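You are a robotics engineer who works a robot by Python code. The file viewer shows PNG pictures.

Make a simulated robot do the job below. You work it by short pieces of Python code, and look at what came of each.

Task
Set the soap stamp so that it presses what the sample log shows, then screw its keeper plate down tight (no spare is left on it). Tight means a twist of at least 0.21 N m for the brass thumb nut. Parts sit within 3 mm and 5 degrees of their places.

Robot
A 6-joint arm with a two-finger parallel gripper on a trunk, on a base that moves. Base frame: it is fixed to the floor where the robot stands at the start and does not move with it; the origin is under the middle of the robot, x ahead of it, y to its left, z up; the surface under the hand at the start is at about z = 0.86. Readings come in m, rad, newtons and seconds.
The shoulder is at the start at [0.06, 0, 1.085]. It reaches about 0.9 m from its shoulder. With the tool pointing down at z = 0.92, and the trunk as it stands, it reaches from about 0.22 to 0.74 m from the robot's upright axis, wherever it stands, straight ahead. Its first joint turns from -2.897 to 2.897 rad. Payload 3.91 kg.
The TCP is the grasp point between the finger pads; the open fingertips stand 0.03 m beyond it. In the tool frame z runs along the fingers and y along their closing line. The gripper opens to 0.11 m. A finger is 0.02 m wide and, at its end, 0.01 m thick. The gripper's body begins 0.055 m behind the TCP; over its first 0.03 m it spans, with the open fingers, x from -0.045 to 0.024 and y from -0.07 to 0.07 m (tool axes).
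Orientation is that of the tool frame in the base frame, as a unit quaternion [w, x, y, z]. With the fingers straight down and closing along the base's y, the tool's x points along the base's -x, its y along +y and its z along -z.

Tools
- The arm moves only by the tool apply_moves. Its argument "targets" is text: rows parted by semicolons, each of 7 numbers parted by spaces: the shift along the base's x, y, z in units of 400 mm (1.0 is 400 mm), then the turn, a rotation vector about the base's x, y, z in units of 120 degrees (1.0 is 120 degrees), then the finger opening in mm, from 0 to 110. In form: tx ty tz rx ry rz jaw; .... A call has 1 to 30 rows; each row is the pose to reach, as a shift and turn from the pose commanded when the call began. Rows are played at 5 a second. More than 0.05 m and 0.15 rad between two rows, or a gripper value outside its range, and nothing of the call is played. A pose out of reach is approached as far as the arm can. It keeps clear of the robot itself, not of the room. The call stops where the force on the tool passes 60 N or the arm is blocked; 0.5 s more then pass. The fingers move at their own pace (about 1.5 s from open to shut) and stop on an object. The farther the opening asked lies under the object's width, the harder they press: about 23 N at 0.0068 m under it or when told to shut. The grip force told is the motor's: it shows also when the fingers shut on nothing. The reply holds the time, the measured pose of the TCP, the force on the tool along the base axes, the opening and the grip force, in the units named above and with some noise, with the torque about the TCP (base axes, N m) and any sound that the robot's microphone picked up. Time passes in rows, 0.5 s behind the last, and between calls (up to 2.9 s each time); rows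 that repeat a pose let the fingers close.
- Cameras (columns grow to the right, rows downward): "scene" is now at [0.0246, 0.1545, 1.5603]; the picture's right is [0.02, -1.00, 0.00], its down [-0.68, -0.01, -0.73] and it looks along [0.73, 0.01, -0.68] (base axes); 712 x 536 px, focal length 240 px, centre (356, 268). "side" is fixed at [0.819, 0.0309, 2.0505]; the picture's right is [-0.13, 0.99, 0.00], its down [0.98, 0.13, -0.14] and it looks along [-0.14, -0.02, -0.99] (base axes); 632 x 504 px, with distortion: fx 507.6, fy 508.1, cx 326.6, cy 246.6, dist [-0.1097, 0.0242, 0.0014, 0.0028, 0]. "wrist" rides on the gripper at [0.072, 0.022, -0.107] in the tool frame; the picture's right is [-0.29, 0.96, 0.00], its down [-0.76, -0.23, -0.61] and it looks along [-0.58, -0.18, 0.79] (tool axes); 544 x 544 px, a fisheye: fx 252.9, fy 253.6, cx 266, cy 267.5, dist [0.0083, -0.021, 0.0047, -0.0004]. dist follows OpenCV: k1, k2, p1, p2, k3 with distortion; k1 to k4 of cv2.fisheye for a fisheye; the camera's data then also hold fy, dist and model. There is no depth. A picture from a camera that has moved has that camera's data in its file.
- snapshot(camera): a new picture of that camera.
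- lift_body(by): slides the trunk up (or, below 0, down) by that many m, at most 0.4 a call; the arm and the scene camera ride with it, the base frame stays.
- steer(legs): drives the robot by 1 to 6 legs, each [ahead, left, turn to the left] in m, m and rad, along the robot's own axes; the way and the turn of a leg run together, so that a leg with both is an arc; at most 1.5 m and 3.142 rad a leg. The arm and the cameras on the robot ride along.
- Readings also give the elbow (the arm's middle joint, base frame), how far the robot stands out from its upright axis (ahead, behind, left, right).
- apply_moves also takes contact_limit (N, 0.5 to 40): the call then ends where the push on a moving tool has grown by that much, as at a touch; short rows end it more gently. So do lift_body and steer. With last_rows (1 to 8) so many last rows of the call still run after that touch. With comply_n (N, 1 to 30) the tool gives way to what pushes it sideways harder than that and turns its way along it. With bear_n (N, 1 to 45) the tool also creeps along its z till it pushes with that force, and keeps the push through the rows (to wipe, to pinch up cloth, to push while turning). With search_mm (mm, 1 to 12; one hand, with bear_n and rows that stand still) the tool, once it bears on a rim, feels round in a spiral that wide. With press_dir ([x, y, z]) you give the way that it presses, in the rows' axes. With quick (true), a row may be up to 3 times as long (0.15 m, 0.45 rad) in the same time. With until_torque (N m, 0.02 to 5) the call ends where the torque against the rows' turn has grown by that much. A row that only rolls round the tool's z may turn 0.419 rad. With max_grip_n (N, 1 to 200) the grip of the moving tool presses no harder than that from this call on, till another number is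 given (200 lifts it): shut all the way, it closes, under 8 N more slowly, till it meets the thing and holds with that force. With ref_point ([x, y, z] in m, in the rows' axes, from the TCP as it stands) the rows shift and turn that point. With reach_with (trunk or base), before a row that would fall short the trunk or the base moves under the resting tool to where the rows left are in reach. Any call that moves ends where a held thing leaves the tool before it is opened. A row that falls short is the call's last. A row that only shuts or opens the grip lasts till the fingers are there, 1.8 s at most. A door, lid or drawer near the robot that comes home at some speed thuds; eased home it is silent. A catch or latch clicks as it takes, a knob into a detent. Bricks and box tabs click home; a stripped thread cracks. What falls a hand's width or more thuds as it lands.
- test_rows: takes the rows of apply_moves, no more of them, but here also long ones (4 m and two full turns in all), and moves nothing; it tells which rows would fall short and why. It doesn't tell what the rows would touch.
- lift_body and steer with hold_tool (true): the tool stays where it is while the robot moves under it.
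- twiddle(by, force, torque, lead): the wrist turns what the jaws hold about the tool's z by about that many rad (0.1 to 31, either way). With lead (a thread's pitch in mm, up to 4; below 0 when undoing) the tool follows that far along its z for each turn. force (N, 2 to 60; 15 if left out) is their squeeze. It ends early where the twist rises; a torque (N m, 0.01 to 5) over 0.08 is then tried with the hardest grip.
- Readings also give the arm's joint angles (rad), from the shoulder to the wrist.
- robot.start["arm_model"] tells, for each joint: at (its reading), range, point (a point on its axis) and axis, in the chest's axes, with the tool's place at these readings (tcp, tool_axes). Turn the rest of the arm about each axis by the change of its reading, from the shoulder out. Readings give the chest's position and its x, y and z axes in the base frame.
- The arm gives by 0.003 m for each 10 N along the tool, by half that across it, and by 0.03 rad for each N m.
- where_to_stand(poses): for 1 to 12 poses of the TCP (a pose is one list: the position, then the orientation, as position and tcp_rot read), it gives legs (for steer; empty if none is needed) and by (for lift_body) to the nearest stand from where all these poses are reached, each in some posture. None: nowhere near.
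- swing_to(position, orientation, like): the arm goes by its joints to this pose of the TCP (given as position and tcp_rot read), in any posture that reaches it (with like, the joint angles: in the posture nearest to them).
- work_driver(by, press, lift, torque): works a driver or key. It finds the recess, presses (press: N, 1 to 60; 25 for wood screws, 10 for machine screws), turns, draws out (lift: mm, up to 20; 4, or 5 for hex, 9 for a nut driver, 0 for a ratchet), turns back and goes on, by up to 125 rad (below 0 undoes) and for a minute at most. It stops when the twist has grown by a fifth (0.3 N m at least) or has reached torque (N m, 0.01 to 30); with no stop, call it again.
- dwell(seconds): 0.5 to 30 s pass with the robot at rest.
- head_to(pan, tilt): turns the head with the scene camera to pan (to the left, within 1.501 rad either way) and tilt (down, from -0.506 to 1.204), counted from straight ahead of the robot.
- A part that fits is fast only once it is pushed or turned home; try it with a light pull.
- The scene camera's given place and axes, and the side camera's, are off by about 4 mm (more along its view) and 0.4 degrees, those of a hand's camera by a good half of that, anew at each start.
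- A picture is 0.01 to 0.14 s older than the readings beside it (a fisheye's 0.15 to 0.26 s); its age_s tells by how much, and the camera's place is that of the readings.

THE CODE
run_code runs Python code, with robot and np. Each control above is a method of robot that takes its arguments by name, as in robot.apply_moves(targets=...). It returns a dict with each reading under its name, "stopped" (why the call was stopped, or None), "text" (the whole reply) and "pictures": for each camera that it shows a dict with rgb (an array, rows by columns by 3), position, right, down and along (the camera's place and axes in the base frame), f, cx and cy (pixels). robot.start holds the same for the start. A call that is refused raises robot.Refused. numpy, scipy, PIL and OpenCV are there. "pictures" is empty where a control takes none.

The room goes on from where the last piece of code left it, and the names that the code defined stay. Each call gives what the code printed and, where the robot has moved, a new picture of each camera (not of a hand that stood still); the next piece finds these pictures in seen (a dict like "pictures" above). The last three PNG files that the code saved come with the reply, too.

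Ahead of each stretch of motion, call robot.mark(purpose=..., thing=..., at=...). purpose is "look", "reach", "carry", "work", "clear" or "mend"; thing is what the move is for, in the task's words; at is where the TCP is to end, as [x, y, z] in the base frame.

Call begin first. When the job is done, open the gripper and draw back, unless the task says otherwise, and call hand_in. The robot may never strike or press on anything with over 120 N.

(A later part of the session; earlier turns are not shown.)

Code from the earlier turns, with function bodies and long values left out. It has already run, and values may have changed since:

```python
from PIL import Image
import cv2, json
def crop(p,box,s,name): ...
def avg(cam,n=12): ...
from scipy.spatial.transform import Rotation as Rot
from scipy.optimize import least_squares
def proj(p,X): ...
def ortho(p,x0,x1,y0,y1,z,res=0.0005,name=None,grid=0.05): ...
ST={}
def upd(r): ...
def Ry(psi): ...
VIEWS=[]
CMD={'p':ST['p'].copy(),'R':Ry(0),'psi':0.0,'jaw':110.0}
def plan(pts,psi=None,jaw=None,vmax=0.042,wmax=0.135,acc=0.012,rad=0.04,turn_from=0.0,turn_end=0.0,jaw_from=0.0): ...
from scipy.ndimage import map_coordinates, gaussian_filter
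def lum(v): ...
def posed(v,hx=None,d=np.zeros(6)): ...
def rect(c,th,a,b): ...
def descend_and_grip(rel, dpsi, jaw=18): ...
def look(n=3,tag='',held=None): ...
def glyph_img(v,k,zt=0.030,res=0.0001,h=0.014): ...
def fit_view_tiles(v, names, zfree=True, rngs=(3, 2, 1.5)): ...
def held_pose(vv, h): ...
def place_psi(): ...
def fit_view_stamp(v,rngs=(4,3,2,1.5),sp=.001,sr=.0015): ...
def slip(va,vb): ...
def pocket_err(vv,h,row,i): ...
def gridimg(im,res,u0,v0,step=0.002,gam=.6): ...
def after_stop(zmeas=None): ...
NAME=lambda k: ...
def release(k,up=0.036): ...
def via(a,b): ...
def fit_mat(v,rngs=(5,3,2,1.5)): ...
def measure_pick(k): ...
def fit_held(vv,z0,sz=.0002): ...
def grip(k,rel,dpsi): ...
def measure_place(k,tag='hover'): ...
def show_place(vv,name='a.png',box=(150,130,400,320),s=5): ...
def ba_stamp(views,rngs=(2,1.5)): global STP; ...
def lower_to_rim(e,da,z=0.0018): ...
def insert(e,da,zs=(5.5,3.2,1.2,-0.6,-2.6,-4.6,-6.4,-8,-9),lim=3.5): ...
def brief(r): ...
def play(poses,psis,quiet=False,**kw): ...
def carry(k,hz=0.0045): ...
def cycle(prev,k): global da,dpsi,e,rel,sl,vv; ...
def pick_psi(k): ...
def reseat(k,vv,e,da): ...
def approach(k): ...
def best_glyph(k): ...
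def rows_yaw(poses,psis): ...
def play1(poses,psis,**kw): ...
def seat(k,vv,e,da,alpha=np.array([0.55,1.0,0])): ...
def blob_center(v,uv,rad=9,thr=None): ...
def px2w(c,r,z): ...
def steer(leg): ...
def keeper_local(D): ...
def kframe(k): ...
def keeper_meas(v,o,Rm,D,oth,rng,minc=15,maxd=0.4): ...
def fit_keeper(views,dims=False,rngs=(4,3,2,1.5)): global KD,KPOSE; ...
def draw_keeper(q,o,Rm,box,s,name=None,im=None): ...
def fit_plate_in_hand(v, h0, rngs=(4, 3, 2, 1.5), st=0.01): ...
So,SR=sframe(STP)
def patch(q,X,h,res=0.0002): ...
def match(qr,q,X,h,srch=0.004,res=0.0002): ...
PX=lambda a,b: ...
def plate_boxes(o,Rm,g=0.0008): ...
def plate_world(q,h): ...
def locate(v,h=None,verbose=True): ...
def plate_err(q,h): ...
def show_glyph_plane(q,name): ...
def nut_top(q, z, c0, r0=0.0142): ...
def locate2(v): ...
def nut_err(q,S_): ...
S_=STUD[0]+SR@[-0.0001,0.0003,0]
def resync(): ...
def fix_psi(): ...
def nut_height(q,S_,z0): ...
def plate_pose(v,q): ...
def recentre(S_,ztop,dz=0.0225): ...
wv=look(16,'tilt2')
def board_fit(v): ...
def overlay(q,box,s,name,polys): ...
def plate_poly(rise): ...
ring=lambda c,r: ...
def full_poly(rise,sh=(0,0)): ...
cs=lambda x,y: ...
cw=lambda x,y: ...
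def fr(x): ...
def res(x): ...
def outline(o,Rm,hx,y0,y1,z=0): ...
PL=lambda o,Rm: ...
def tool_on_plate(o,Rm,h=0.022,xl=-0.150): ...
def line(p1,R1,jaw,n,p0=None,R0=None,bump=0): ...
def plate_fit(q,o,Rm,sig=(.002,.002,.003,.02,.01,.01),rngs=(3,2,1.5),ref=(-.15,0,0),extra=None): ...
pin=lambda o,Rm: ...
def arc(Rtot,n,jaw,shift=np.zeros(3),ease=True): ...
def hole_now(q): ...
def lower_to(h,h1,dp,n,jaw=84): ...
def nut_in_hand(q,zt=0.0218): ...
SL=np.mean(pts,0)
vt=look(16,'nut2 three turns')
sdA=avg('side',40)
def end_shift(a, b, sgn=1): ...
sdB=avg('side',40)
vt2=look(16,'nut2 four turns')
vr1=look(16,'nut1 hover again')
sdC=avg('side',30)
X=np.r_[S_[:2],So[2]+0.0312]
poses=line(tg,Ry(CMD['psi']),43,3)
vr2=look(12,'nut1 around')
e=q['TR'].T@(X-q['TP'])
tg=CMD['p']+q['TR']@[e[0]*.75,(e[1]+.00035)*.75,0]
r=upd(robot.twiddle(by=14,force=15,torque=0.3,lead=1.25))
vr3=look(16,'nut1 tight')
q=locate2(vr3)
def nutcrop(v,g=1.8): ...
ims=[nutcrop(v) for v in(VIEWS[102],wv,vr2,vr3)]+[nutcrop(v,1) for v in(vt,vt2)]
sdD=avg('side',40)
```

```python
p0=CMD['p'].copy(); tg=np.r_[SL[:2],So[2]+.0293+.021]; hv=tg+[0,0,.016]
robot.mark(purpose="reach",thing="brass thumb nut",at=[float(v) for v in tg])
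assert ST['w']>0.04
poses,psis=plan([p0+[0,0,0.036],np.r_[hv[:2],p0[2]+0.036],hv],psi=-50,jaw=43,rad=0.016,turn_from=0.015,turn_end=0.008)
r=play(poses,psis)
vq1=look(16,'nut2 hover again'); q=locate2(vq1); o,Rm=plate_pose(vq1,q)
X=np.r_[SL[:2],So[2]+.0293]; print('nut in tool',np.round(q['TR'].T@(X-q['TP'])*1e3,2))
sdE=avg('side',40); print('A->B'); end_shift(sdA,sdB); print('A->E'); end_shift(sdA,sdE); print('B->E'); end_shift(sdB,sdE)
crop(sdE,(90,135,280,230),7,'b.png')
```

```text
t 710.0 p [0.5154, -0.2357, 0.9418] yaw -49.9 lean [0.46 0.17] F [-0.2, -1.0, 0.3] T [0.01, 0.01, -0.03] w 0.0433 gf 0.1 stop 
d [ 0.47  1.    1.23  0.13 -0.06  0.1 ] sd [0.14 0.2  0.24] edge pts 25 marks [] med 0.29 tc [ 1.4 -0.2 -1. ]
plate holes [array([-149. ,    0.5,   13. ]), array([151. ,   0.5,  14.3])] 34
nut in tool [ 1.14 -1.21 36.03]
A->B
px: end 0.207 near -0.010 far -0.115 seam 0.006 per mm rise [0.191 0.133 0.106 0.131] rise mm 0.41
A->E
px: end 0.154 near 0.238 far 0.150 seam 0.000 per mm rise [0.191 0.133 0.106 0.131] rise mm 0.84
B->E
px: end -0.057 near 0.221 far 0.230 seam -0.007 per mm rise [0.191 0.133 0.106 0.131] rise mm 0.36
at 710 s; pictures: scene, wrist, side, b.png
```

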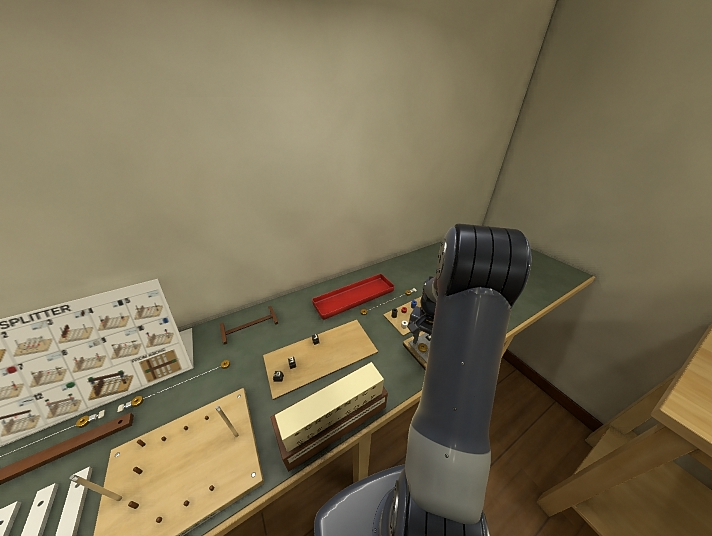

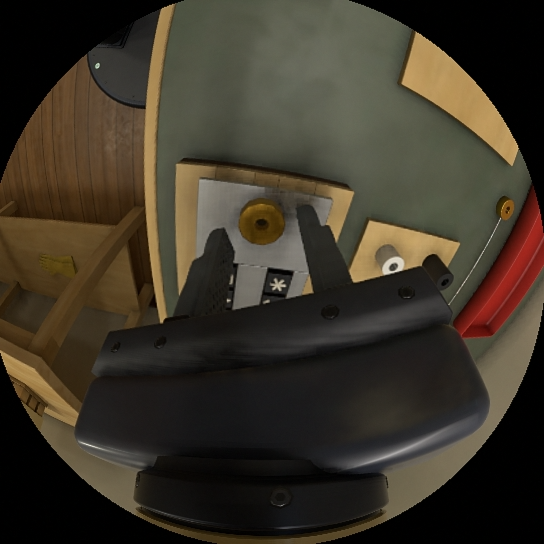

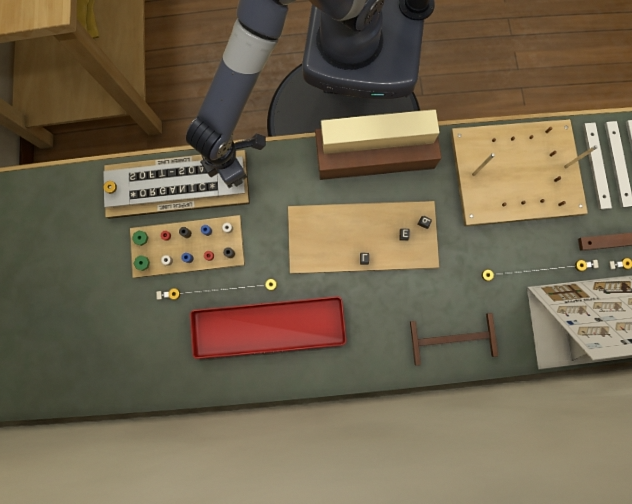

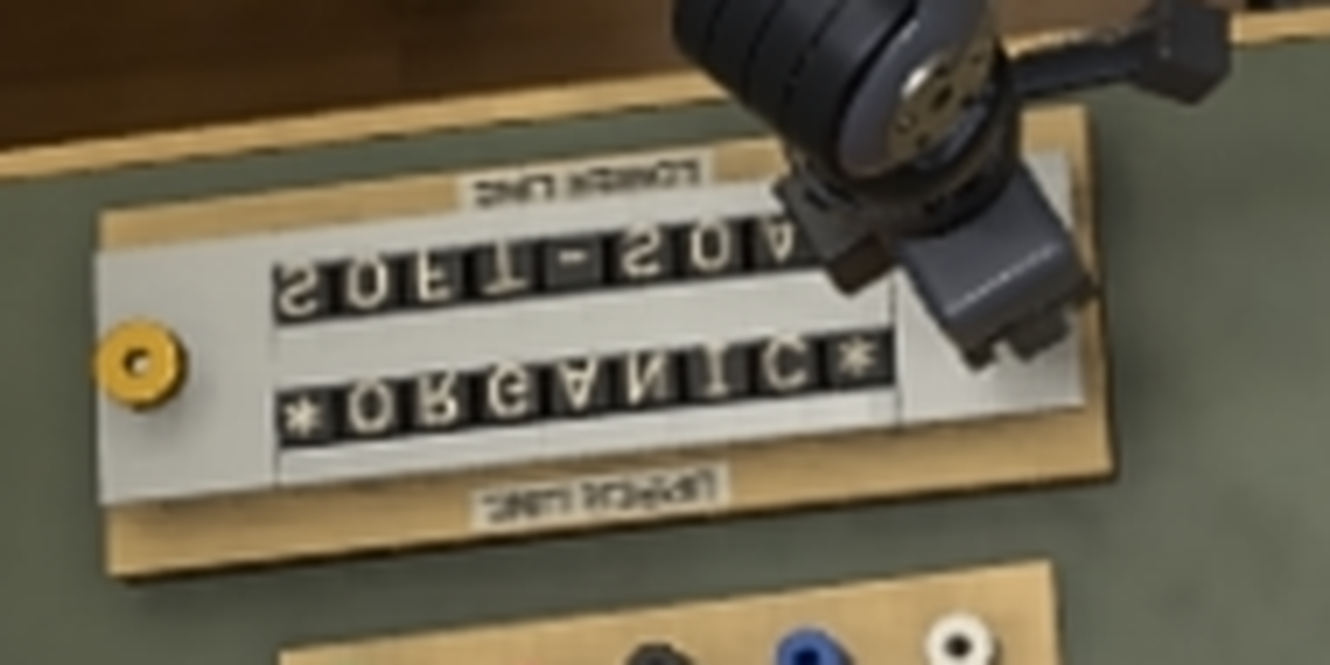

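```python
CMD['R']=Rot.from_rotvec(np.radians([0.2,-0.3,0]))*Ry(CMD['psi'])
tg=X-Ry(CMD['psi']).apply([0,-0.00035,0.021])-(q['TP']-CMD['p'])*0.6
r=play(line(tg,Ry(CMD['psi']),43,3),[CMD['psi']]*3,contact_limit=6)
assert not r['stopped']
vq2=look(12,'nut2 around'); q=locate2(vq2); e=q['TR'].T@(X-q['TP']); print('nut in tool',np.round(e*1e3,2))
if np.hypot(e[0],e[1]+.00035)>0.0012:
    tg=CMD['p']+q['TR']@[e[0]*.75,(e[1]+.00035)*.75,0]; r=play([(tg,CMD['R'],43)],[CMD['psi']])
robot.mark(purpose="work",thing="brass thumb nut",at=[float(v) for v in tg])
r=upd(robot.twiddle(by=6,force=15,torque=0.3,lead=1.25)); print(r['text']); resync(); fix_psi()
vq3=look(16,'nut2 tight'); q=locate2(vq3); o,Rm=plate_pose(vq3,q)
sdF=avg('side',40); print('A->F'); end_shift(sdA,sdF); print('E->F'); end_shift(sdE,sdF)
ims=[nutcrop(v) for v in(vq2,vq3)]; Image.fromarray(np.hstack(ims)).save('a.png')
crop(vq3,(160,120,400,320),5,'b.png')
```

```text
t 711.1 p [0.5172, -0.2365, 0.9266] yaw -49.9 lean [-0.1  -0.21] F [0.7, -0.2, 0.1] T [-0.02, 0.04, -0.01] w 0.0433 gf 0.1 stop 
d [-1.02  1.3   1.92  0.11  0.04  0.14] sd [0.12 0.18 0.2 ] edge pts 24 marks [] med 0.19 tc [ 2.2 -1.  -0. ]
nut in tool [ 1.65 -0.76 21.53]
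t 711.7 p [0.5149, -0.2361, 0.9282] yaw -49.9 lean [-0.1  -0.21] F [0.2, -0.6, -0.6] T [0.05, -0.05, -0.02] w 0.0433 gf 0.0 stop 
time_s: 741.3
position: [0.5143, -0.2326, 0.9302]
tcp_rot: [-0.001, 0.289, 0.957, 0.0]
wrist_force: [0.2, 0.5, 0.6]
mean force: [0.29, 0.08, 0.41]
ft_torque: [-0.01, 0.0, -0.01]
gripper_width: 0.0456
finger_force: 0.0
joint angles: [0.541, 0.689, 0.0, 1.628, 0.0, 0.824, 0.049]
elbow: [0.3198, -0.1187, 1.3836]
trunk travel left (down, up): [-0.525, 0.065]
robot x, y, heading: [0.0784, -0.0111, -0.002]
stands out: [0.492, 0.296, 0.296, 0.296]
chest position: [0.0815, -0.0111, 1.0845]
chest axes: [[1.0, 0.0015, -0.0007], [-0.0015, 1.0, 0.0001], [0.0007, -0.0001, 1.0]]
head pan, tilt: [-0.3, 0.62]
fingers rolled: 6.004
strokes: 4
d [ 0.51 -1.3  -0.36 -0.16 -0.08 -0.89] sd [0.12 0.21 0.33] edge pts 26 marks [] med 0.25 tc [ 0.5 -1.3 -0.4]
plate holes [array([-149.8,    0.9,   15.2]), array([150.2,   0.5,  15.1])] 24
A->F
px: end 0.150 near 0.231 far 0.150 seam -0.001 per mm rise [0.191 0.133 0.106 0.131] rise mm 0.81
E->F
px: end -0.002 near -0.004 far -0.004 seam -0.001 per mm rise [0.191 0.133 0.106 0.131] rise mm -0.02
at 741 s; pictures: scene, wrist, side, a.png, b.png
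```

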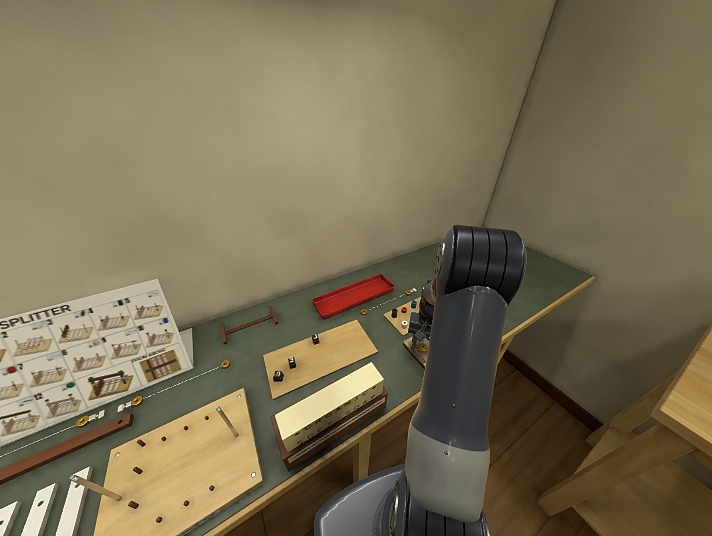

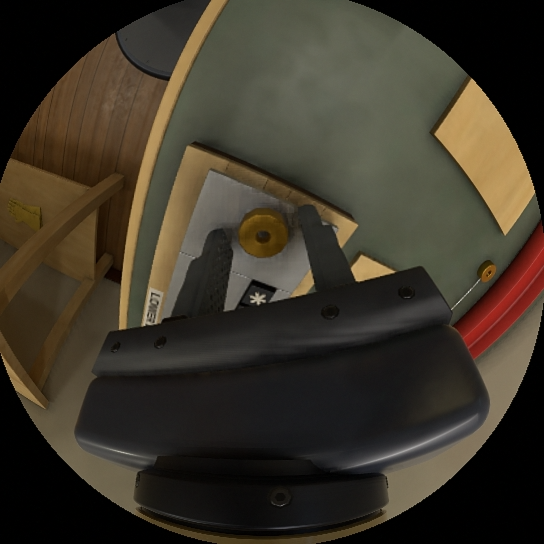

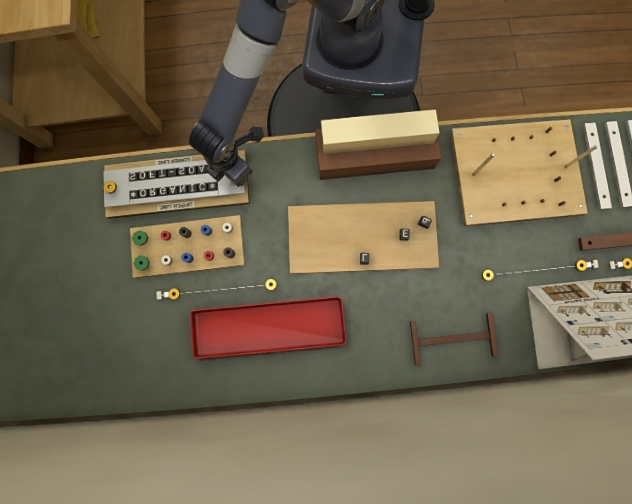

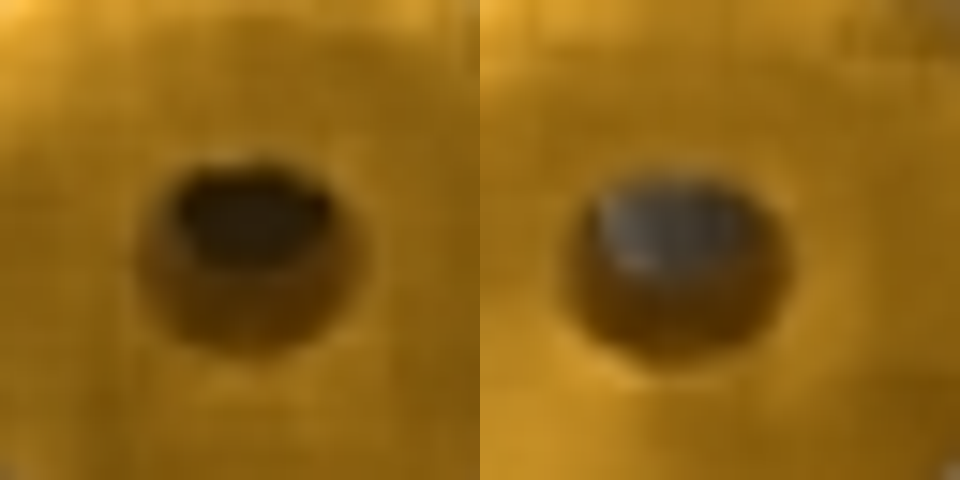

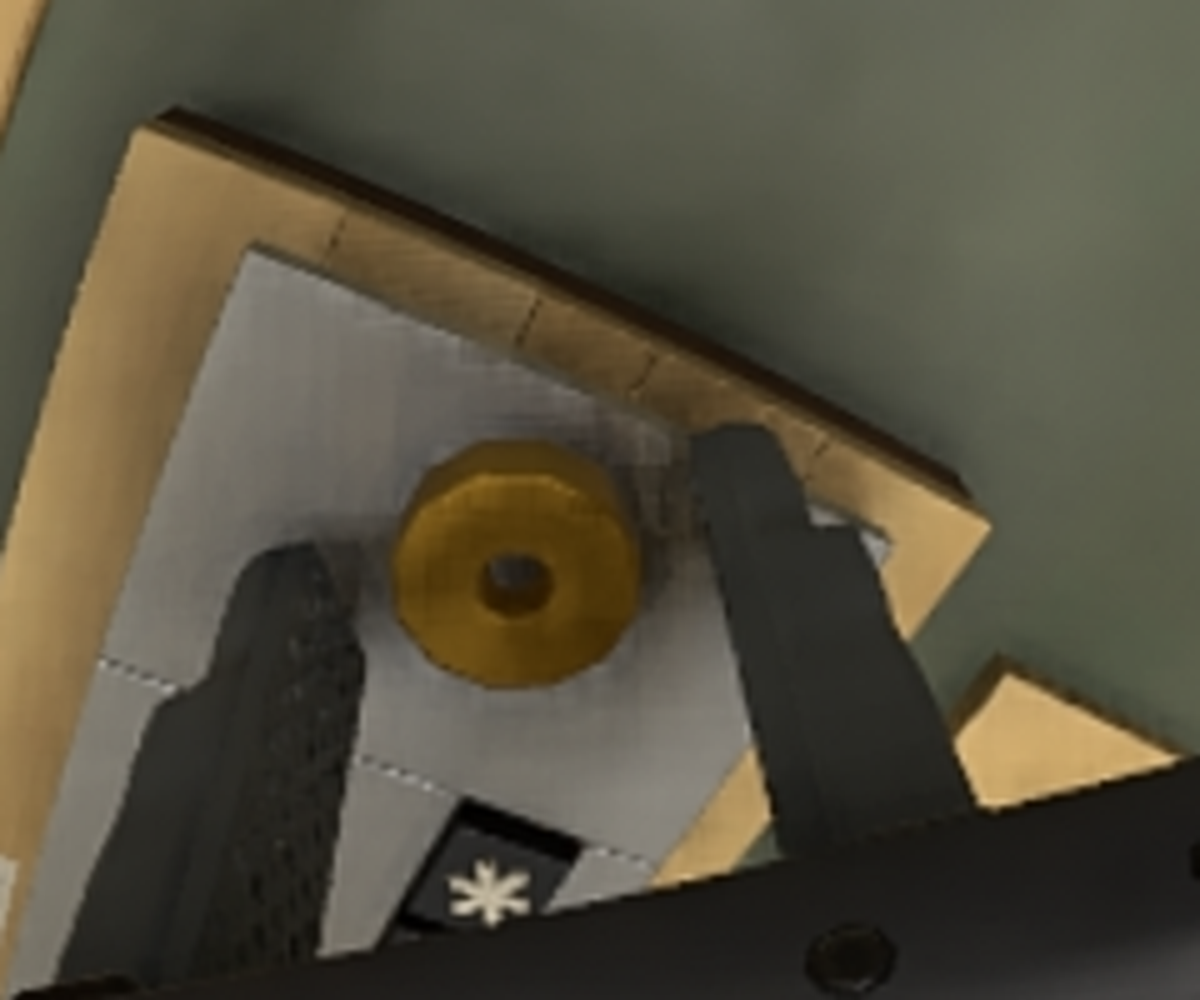

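```python
print(r.keys()); print(r['stopped'])
ims=[]
for v in(vt,vt2,vq1,vq2,vq3,vr1,vr2,vr3):
    qq=posed(v,None,v['d']); c,zz=(SL,So[2]+.0293) if v in [] or any(v is w for w in(vt,vt2,vq1,vq2,vq3)) else (S_,So[2]+.031)
    im=ortho(qq,c[0]-.02,c[0]+.02,c[1]-.02,c[1]+.02,zz,res=0.0001,grid=0)[:400,:400]; im=np.clip(im*(1.0 if v is vt or v is vt2 else 1.6),0,255).astype(np.uint8)
    for a_ in range(0,360,30): cv2.line(im,(int(200-160*np.sin(np.radians(a_))),int(200-160*np.cos(np.radians(a_)))),(int(200-175*np.sin(np.radians(a_))),int(200-175*np.cos(np.radians(a_)))),(0,255,255),1)
    ims.append(im)
Image.fromarray(np.vstack([np.hstack(ims[:4]),np.hstack(ims[4:])])).save('a.png')
```

```text
dict_keys(['stopped', 'text', 'time_s', 'position', 'tcp_rot', 'wrist_force', 'mean force', 'ft_torque', 'gripper_width', 'finger_force', 'joint angles', 'elbow', 'trunk travel left (down, up)', 'robot x, y, heading', 'stands out', 'chest position', 'chest axes', 'head pan, tilt', 'fingers rolled', 'strokes', 'pictures'])
None
at 741 s; pictures: a.png
```

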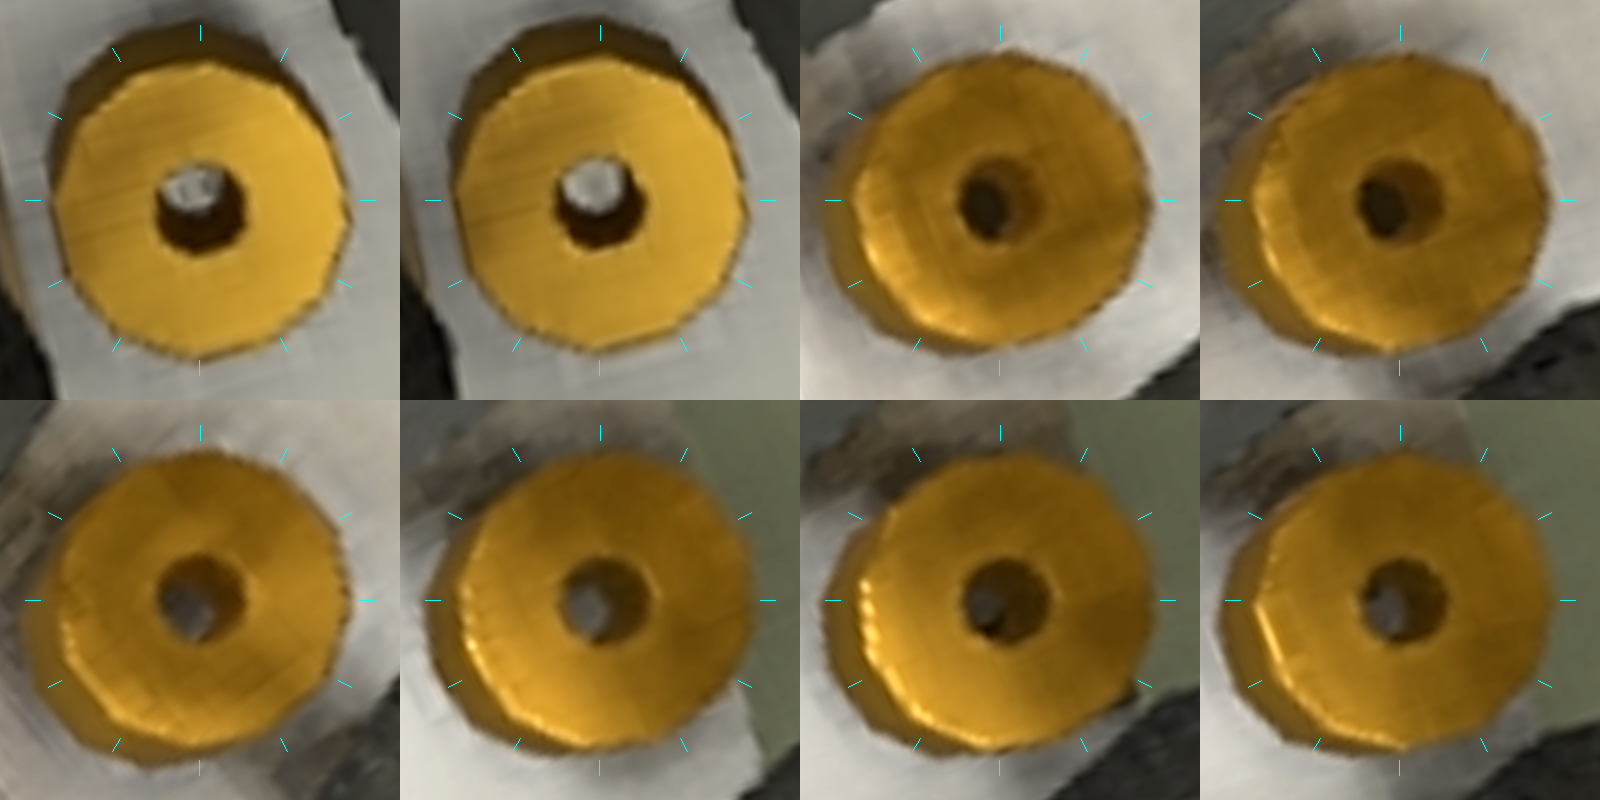

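```python
def nut_angle(v,c,zz):
    qq=posed(v,None,v['d']); f=v['flt']; ch=(f[...,0]-f[...,2])/(f[...,0]+f[...,2]+20)
    az=np.arctan2(*(c[:2]-qq['position'][:2])[::-1]); th=az+np.radians(np.arange(-80,80.1,2)); rr=np.arange(.012,.0175,.0001); R_=[]
    L=lum(v)
    for t in th:
        u=proj(qq,np.c_[c[0]+rr*np.cos(t),c[1]+rr*np.sin(t),0*rr+zz]); p=map_coordinates(ch,[u[:,1],u[:,0]],order=1); m=(p[:8].mean()+p[-8:].mean())/2; k=np.argmax(p<m); R_.append(rr[k-1]+.0001*(p[k-1]-m)/(p[k-1]-p[k]+1e-9))
    R_=np.array(R_); A=np.c_[np.ones(len(th)),np.cos(th),np.sin(th),np.cos(12*th),np.sin(12*th)]; s=least_squares(lambda x:(A@x-R_)/1e-4,np.linalg.lstsq(A,R_,rcond=None)[0],loss='soft_l1',x_scale=1e-3).x
    print('r %.2f amp %.2f vertex %.1f'%(s[0]*1e3,np.hypot(s[3],s[4])*1e3,np.degrees(np.arctan2(s[4],s[3]))/12)); return np.degrees(np.arctan2(s[4],s[3]))/12
for v in(vt,vt2,vq1,vq2): nut_angle(v,SL,So[2]+.0293)
va=nut_angle(vq3,SL,So[2]+.0293)
for v in(vr1,vr2,vr3): nut_angle(v,S_,So[2]+.031)
q=posed(vq3,None,vq3['d']); print(CMD['psi'],np.round(q['TR'].T@(X-q['TP'])*1e3,2))
```

```text
r 14.66 amp 0.11 vertex -6.0
r 14.53 amp 0.18 vertex -4.7
r 14.43 amp 0.14 vertex -4.2
r 14.55 amp 0.17 vertex -4.5
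r 14.60 amp 0.15 vertex -2.1
r 14.44 amp 0.10 vertex -9.5
r 14.91 amp 0.22 vertex -9.4
r 14.55 amp 0.19 vertex 0.6
-33.6070643059039 [-0.11 -0.66 22.85]
at 741 s; pictures: none, as the robot has not moved
```

```python
e=q['TR'].T@(X-q['TP']); tg=CMD['p']+q['TR']@[e[0]*.7,(e[1]+.00035)*.7,0.0022]
robot.mark(purpose="work",thing="brass thumb nut",at=[float(v) for v in tg])
a0=CMD['psi']; p0=CMD['p'].copy(); psis=[(a0-47.5)/2,-47.5,-47.5]
r=play1([((p0+tg)/2,Ry(psis[0]),38),(tg,Ry(-47.5),38),(tg,Ry(-47.5),0)],psis)
T0=np.array(r['ft_torque']); vg0=look(12,'nut2 held'); locate2(vg0)
psis=[-47.5-np.degrees(0.009)*k for k in range(1,31)]
r=play1([(tg,Ry(a),0) for a in psis],psis,until_torque=0.27); print(r['text'])
vg1=look(12,'nut2 torqued'); locate2(vg1)
nut_angle(vg0,SL,So[2]+.0293); nut_angle(vg1,SL,So[2]+.0293)
Image.fromarray(np.hstack([np.array(Image.fromarray(np.clip(v['flt']*1.6,0,255).astype(np.uint8)).crop((225,195,300,270)).resize((750,750),Image.BICUBIC)) for v in(vg0,vg1)])).save('a.png')
```

```text
t 742.8 p [0.514, -0.2338, 0.9261] yaw -47.5 lean [-0.21  0.09] F [1.3, -0.3, -0.2] T [0.07, -0.05, 0.11] w 0.029 gf 23.2 stop 
d [ 0.71 -0.36  1.01 -0.13 -0.13 -0.46] sd [0.12 0.18 0.17] edge pts 28 marks [] med 0.19 tc [ 0.5 -1.3 -0.9]
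t 748.8 p [0.5142, -0.2343, 0.9263] yaw -62.5 lean [-0.1   0.06] F [-1.7, 0.7, 0.2] T [-0.01, 0.02, -0.01] w 0.0282 gf 23.2 stop 
time_s: 748.8
position: [0.5142, -0.2343, 0.9263]
tcp_rot: [-0.001, 0.519, 0.855, 0.0]
wrist_force: [-1.7, 0.7, 0.2]
ft_torque: [-0.01, 0.02, -0.01]
gripper_width: 0.0282
finger_force: 23.2
joint angles: [0.541, 0.696, 0.0, 1.625, 0.0, 0.824, 0.55]
elbow: [0.3203, -0.1141, 1.3841]
joints allow a turn about the tool's z of: [2.443, -3.491]
trunk travel left (down, up): [-0.525, 0.065]
robot x, y, heading: [0.0784, -0.0111, -0.002]
stands out: [0.494, 0.296, 0.296, 0.296]
chest position: [0.0814, -0.0111, 1.0845]
chest axes: [[1.0, 0.0014, -0.0006], [-0.0014, 1.0, 0.0002], [0.0006, -0.0002, 1.0]]
head pan, tilt: [-0.3, 0.62]
d [ 0.75 -0.11  0.86  0.05  0.07  1.72] sd [0.13 0.19 0.2 ] edge pts 23 marks [] med 0.55 tc [ 0.7 -1.6 -0.8]
r 14.75 amp 0.19 vertex -3.6
r 14.42 amp 0.14 vertex -3.9
at 749 s; pictures: scene, wrist, side, a.png
```

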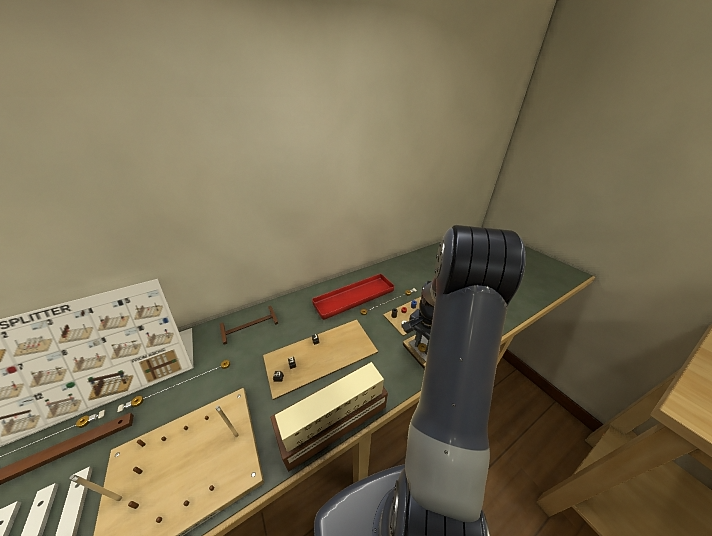

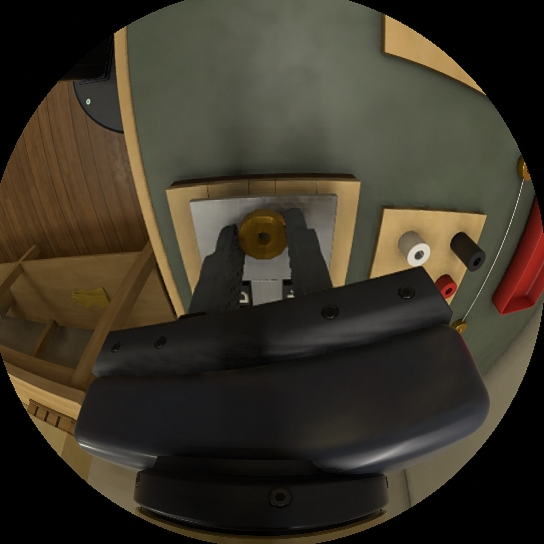

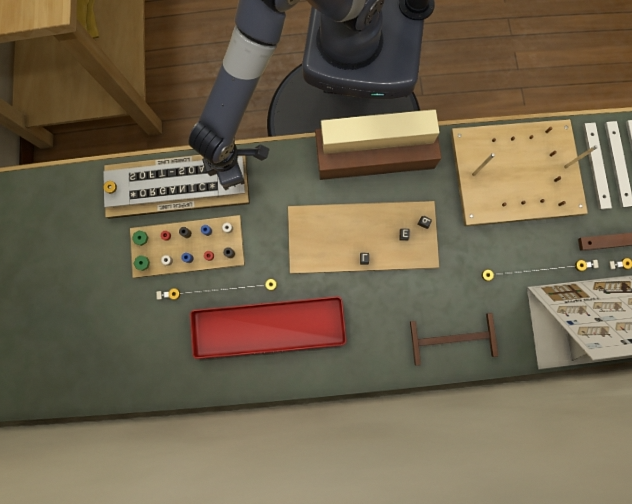

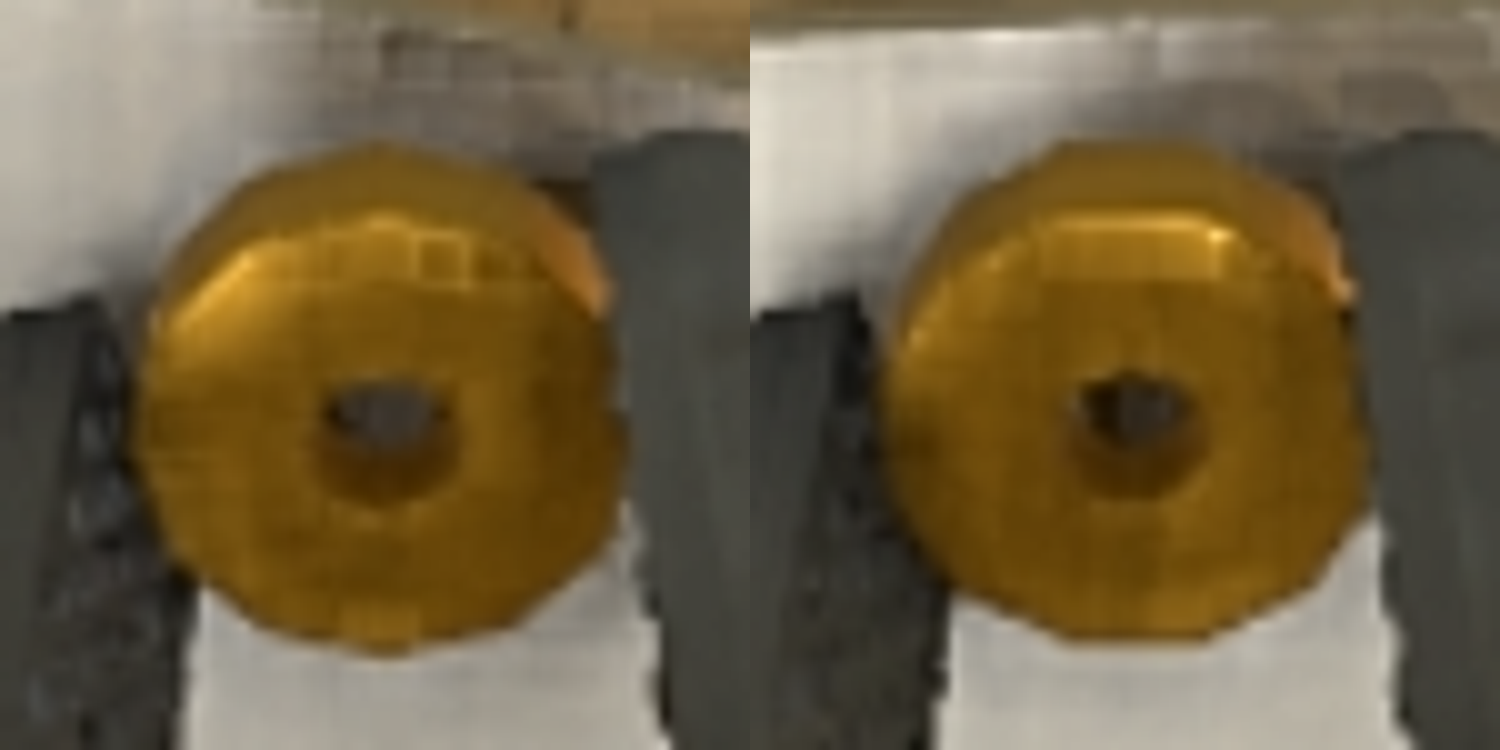

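```python
p0=CMD['p'].copy(); a0=CMD['psi']; n=13
psis=[a0+100*k/n for k in range(1,n+1)]
robot.mark(purpose="mend",thing="brass thumb nut",at=[float(v) for v in p0+[0,0,.00035]])
r=play1([(p0+[0,0,.00035*k/n],Ry(a),0) for k,a in enumerate(psis,1)],psis); print(r['text'])
vu=look(12,'nut2 undo try'); q=locate2(vu); nut_angle(vu,SL,So[2]+.0295)
sdG=avg('side',40); print('A->G'); end_shift(sdA,sdG); print('F->G'); end_shift(sdF,sdG)
Image.fromarray(np.hstack([np.array(Image.fromarray(np.clip(v['flt']*1.6,0,255).astype(np.uint8)).crop((225,195,300,270)).resize((750,750),Image.BICUBIC)) for v in(vg1,vu)])).save('a.png')
```

```text
t 751.8 p [0.513, -0.2359, 0.9277] yaw 36.8 lean [-0.4   0.11] F [-1.5, 2.6, 0.7] T [0.03, -0.04, -0.24] w 0.0292 gf 23.2 stop 
time_s: 751.8
position: [0.513, -0.2359, 0.9277]
tcp_rot: [-0.003, -0.316, 0.949, 0.002]
wrist_force: [-1.5, 2.6, 0.7]
ft_torque: [0.03, -0.04, -0.24]
gripper_width: 0.0292
finger_force: 23.2
joint angles: [0.543, 0.696, 0.0, 1.625, 0.0, 0.829, -1.185]
elbow: [0.322, -0.1212, 1.3827]
joints allow a turn about the tool's z of: [4.189, -1.745]
trunk travel left (down, up): [-0.525, 0.065]
robot x, y, heading: [0.0784, -0.0111, -0.002]
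stands out: [0.492, 0.296, 0.296, 0.296]
chest position: [0.0815, -0.0109, 1.0845]
chest axes: [[1.0, 0.0014, -0.0006], [-0.0014, 1.0, -0.0001], [0.0006, 0.0001, 1.0]]
head pan, tilt: [-0.3, 0.62]
d [-0.87  3.09 -3.65  0.5   0.27 -1.16] sd [0.32 0.31 0.51] edge pts 14 marks [] med 1.23 tc [-2.1  0.  -4.3]
r 14.72 amp 0.05 vertex 7.2
A->G
px: end 0.158 near 0.227 far 0.150 seam 0.000 per mm rise [0.191 0.133 0.106 0.131] rise mm 0.84
F->G
px: end 0.008 near -0.003 far 0.000 seam 0.001 per mm rise [0.191 0.133 0.106 0.131] rise mm 0.02
at 752 s; pictures: scene, wrist, side, a.png
```

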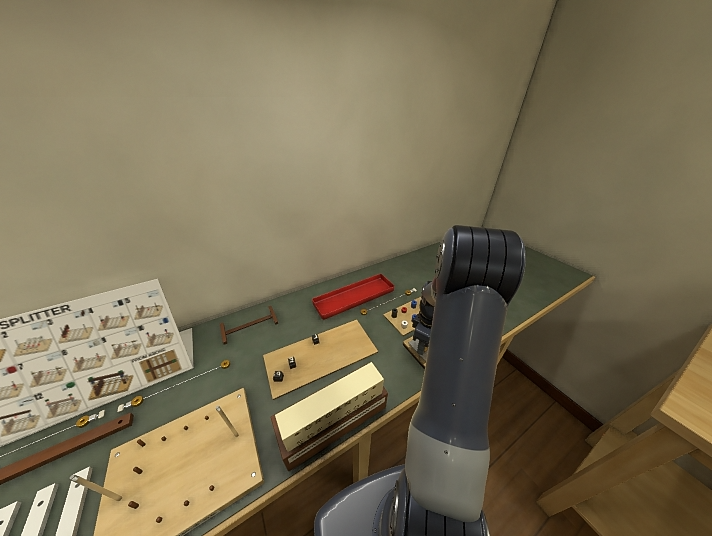

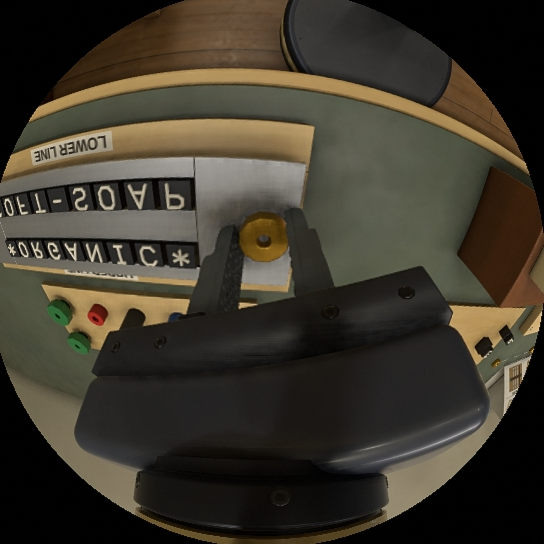

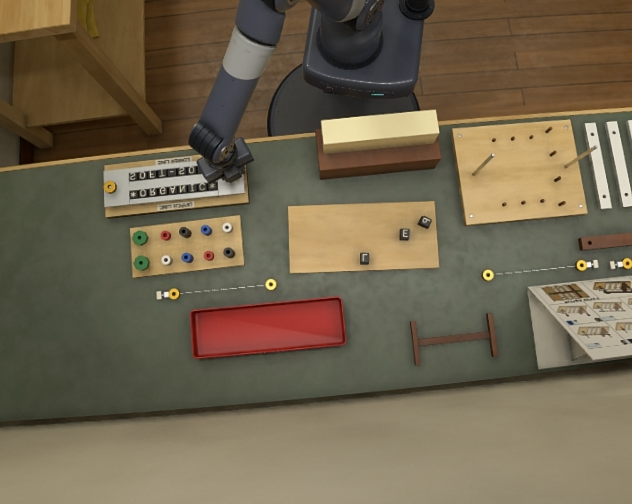

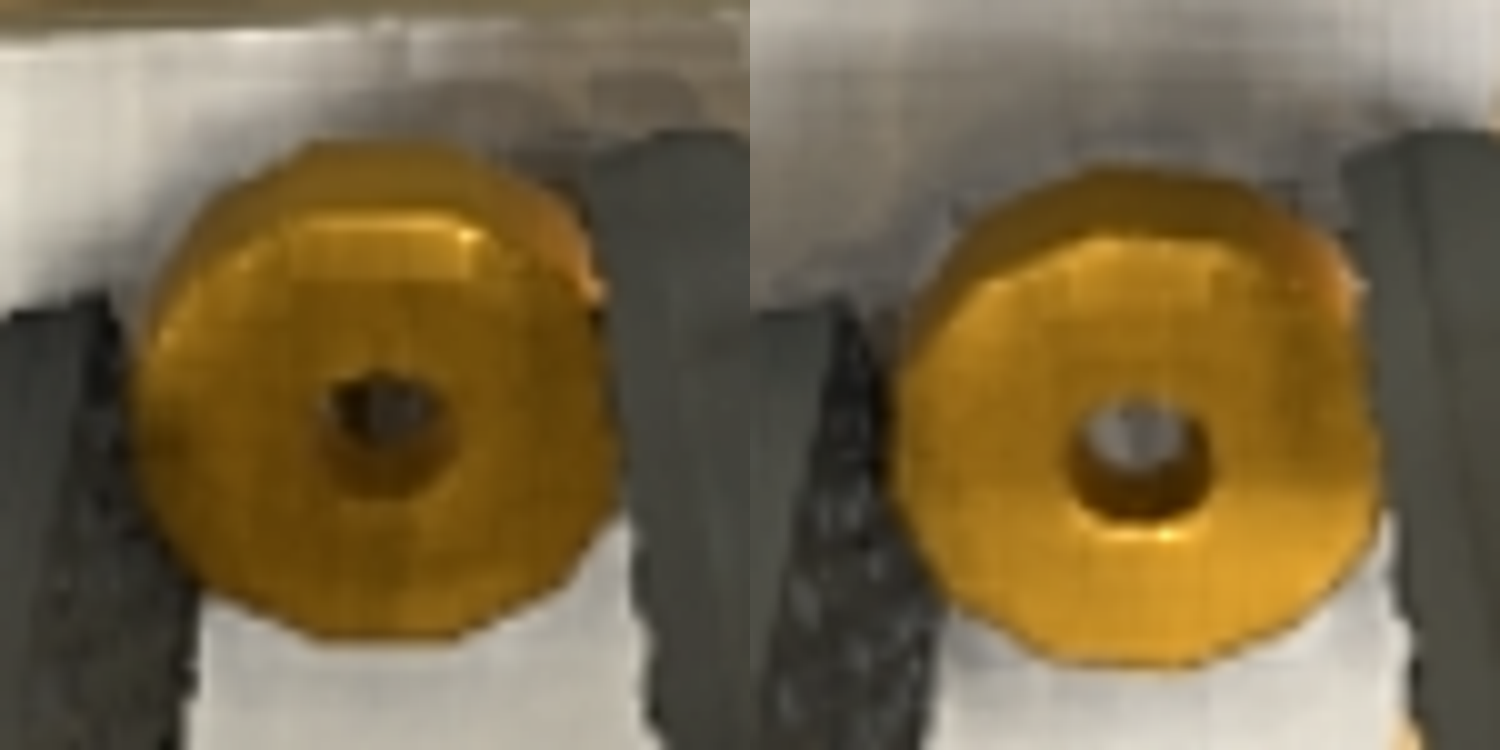

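```python
def nut_xy(v,ztop):
    # nut's middle in tool axes, from its far outline and hole, with its top at the known level
    q=posed(v); q['TP']; f=v['flt']; ch=(f[...,0]-f[...,2])/(f[...,0]+f[...,2]+20)
    zt=((CMD['p'][2]+v['tp'][2])/2-ztop); c=np.array([0,0.]); 
    for it in range(3):
        th=np.radians(np.arange(115,246,3)+17); rr=np.arange(.009,.020,.0001); pts=[]
        for t in th:
            Lc=np.c_[c[0]+rr*np.cos(t),c[1]+rr*np.sin(t),0*rr+zt]; u=proj(q,q['TP']+Lc@q['TR'].T); p=map_coordinates(ch,[u[:,1],u[:,0]],order=1); m=(p[:10].mean()+p[-10:].mean())/2; k=np.argmax(p<m)
            if k>0 and p[:10].mean()-p[-10:].mean()>.2: pts.append(Lc[k,:2])
        pts=np.array(pts); c=least_squares(lambda x:(np.linalg.norm(pts-x,axis=1)-.0146)/2e-4,c,loss='soft_l1',x_scale=1e-3).x
    print('nut in tool',np.round(np.r_[c,zt]*1e3,2),len(pts)); return np.r_[c,zt]
_p=CMD['p'].copy()
for v,zt in((vq2,.0293),(vq3,.0293),(vr2,.0316),(vr3,.0305),(vt2,.0293),(vq1,.0293)):
    CMD['p']=v['cmd'][0]; nut_xy(v,So[2]+zt)
CMD['p']=_p
def hop(S,ztop,psi,jaw=42):
    r=play1([(CMD['p'].copy(),CMD['R'],jaw)],[CMD['psi']]) if ST['w']<0.036 else None
    assert ST['w']>0.036
    p0=CMD['p'].copy(); tg=np.r_[S[:2],ztop+.021]-Ry(psi).apply([0,-.00035,0])
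    poses,psis=plan([p0+[0,0,0.036],np.r_[tg[:2],p0[2]+0.036],tg+[0,0,.014]],psi=psi,jaw=jaw,rad=0.016,turn_from=0.012,turn_end=0.008)
    r=play(poses,psis); assert not r['stopped']
    v=look(8,'hop'); e=nut_xy(v,ztop); assert np.hypot(e[0],e[1])<0.005
    tg=CMD['p']+CMD['R'].apply([e[0]*.7,(e[1]+.00035)*.7,0])-[0,0,.014]
    r=play(line(tg,CMD['R'],jaw,3),[CMD['psi']]*3,contact_limit=6); assert not r['stopped']
    v=look(8,'around'); return v,nut_xy(v,ztop)
robot.mark(purpose="mend",thing="brass thumb nut",at=[float(v) for v in np.r_[S_[:2],So[2]+.0305+.021]])
v,e=hop(S_,So[2]+.0305,-90); print(ST['r']['joint angles'])
```

```text
nut in tool [ 2.56 -0.62 20.59] 44
nut in tool [-0.45 -0.74 23.21] 44
nut in tool [ 0.33 -2.15 22.02] 44
nut in tool [-0.73 -0.19 20.31] 44
nut in tool [-1.58 -0.27 22.61] 44
nut in tool [ 1.36 -1.26 35.91] 44
t 752.4 p [0.5139, -0.2354, 0.9259] yaw 37.1 lean [0. 0.] F [0.6, 0.9, 0.8] T [-0.02, -0.03, -0.01] w 0.042 gf 0.0 stop 
t 756.8 p [0.5833, -0.5284, 0.9412] yaw -89.8 lean [-0.08  0.41] F [-0.8, 0.2, -0.9] T [0.02, 0.02, 0.0] w 0.042 gf 0.1 stop 
nut in tool [ 0.72  0.43 34.01] 44
t 758.4 p [0.5858, -0.5279, 0.928] yaw -89.5 lean [-0.    0.32] F [0.4, 0.2, 0.2] T [0.05, -0.02, 0.05] w 0.042 gf 0.0 stop 
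nut in tool [ 0.83 -1.94 20.41] 44
[0.864, 1.349, 0.0, 0.311, 0.003, 1.484, 0.702]
at 758 s; pictures: scene, wrist, side
```

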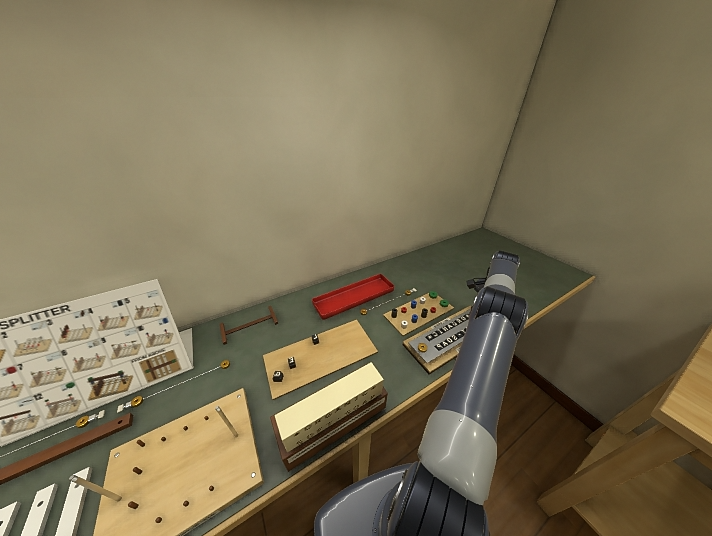

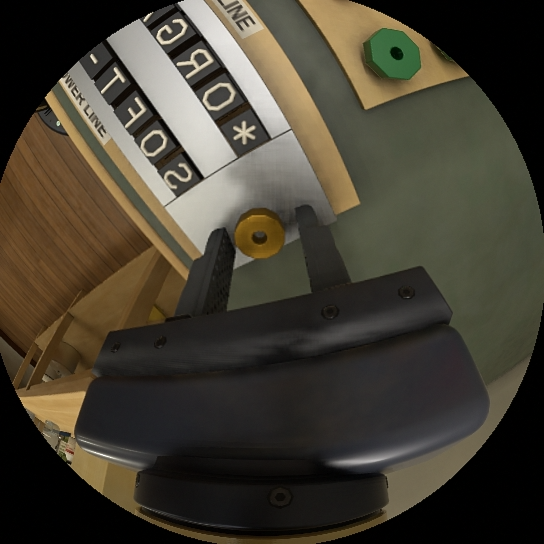

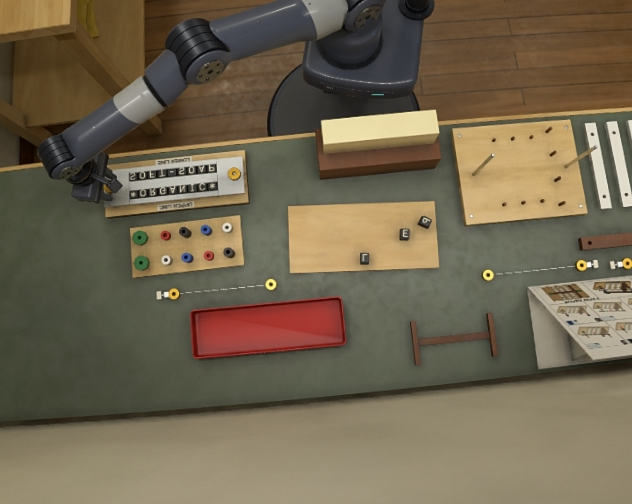

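```python
def grip_roll(e,deg,step=8.0,**kw):
    tg=CMD['p']+CMD['R'].apply([e[0]*.7,(e[1]+.00035)*.7,0])
    r=play1([(tg,CMD['R'],38),(tg,CMD['R'],0)],[CMD['psi']]*2); assert 0.026<ST['w']<0.031
    v0=look(8,'held'); n=int(np.ceil(abs(deg)/step)); a0=CMD['psi']; psis=[a0+deg*k/n for k in range(1,n+1)]
    c=tg+CMD['R'].apply([0,-.00035,0])
    r=play1([(c-Ry(a).apply([0,-.00035,0])+[0,0,.00125*(a-a0)/360],Ry(a),0) for a in psis],psis,**kw)
    v1=look(8,'rolled')
    Image.fromarray(np.hstack([np.array(Image.fromarray(np.clip(v['flt']*1.4,0,255).astype(np.uint8)).crop((225,195,300,270)).resize((750,750),Image.BICUBIC)) for v in(v0,v1)])).save('a.png')
    return r,v0,v1
r,v0_,v1_=grip_roll(e,195); print(r['text'])
```

```text
t 759.1 p [0.5831, -0.5274, 0.9282] yaw -90.1 lean [-0.08  0.4 ] F [0.1, 1.4, -0.1] T [0.02, -0.02, -0.11] w 0.0281 gf 23.4 stop 
t 764.5 p [0.5835, -0.5272, 0.9269] yaw 105.3 lean [-0.09  0.07] F [-0.6, 3.0, 0.8] T [0.01, 0.0, -0.02] w 0.0273 gf 22.5 stop 
time_s: 764.5
position: [0.5835, -0.5272, 0.9269]
tcp_rot: [0.0, 0.795, -0.607, -0.001]
wrist_force: [-0.6, 3.0, 0.8]
ft_torque: [0.01, 0.0, -0.02]
gripper_width: 0.0273
finger_force: 22.5
joint angles: [0.862, 1.342, 0.0, 0.325, -0.002, 1.477, -2.698]
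elbow: [0.369, -0.2757, 1.1982]
joints allow a turn about the tool's z of: [5.585, -0.175]
trunk travel left (down, up): [-0.525, 0.065]
robot x, y, heading: [0.0784, -0.0111, -0.002]
stands out: [0.563, 0.296, 0.296, 0.618]
chest position: [0.0821, -0.0123, 1.086]
chest axes: [[1.0, 0.0015, -0.0009], [-0.0015, 1.0, 0.0007], [0.0009, -0.0007, 1.0]]
head pan, tilt: [-0.3, 0.62]
at 764 s; pictures: scene, wrist, side, a.png
```

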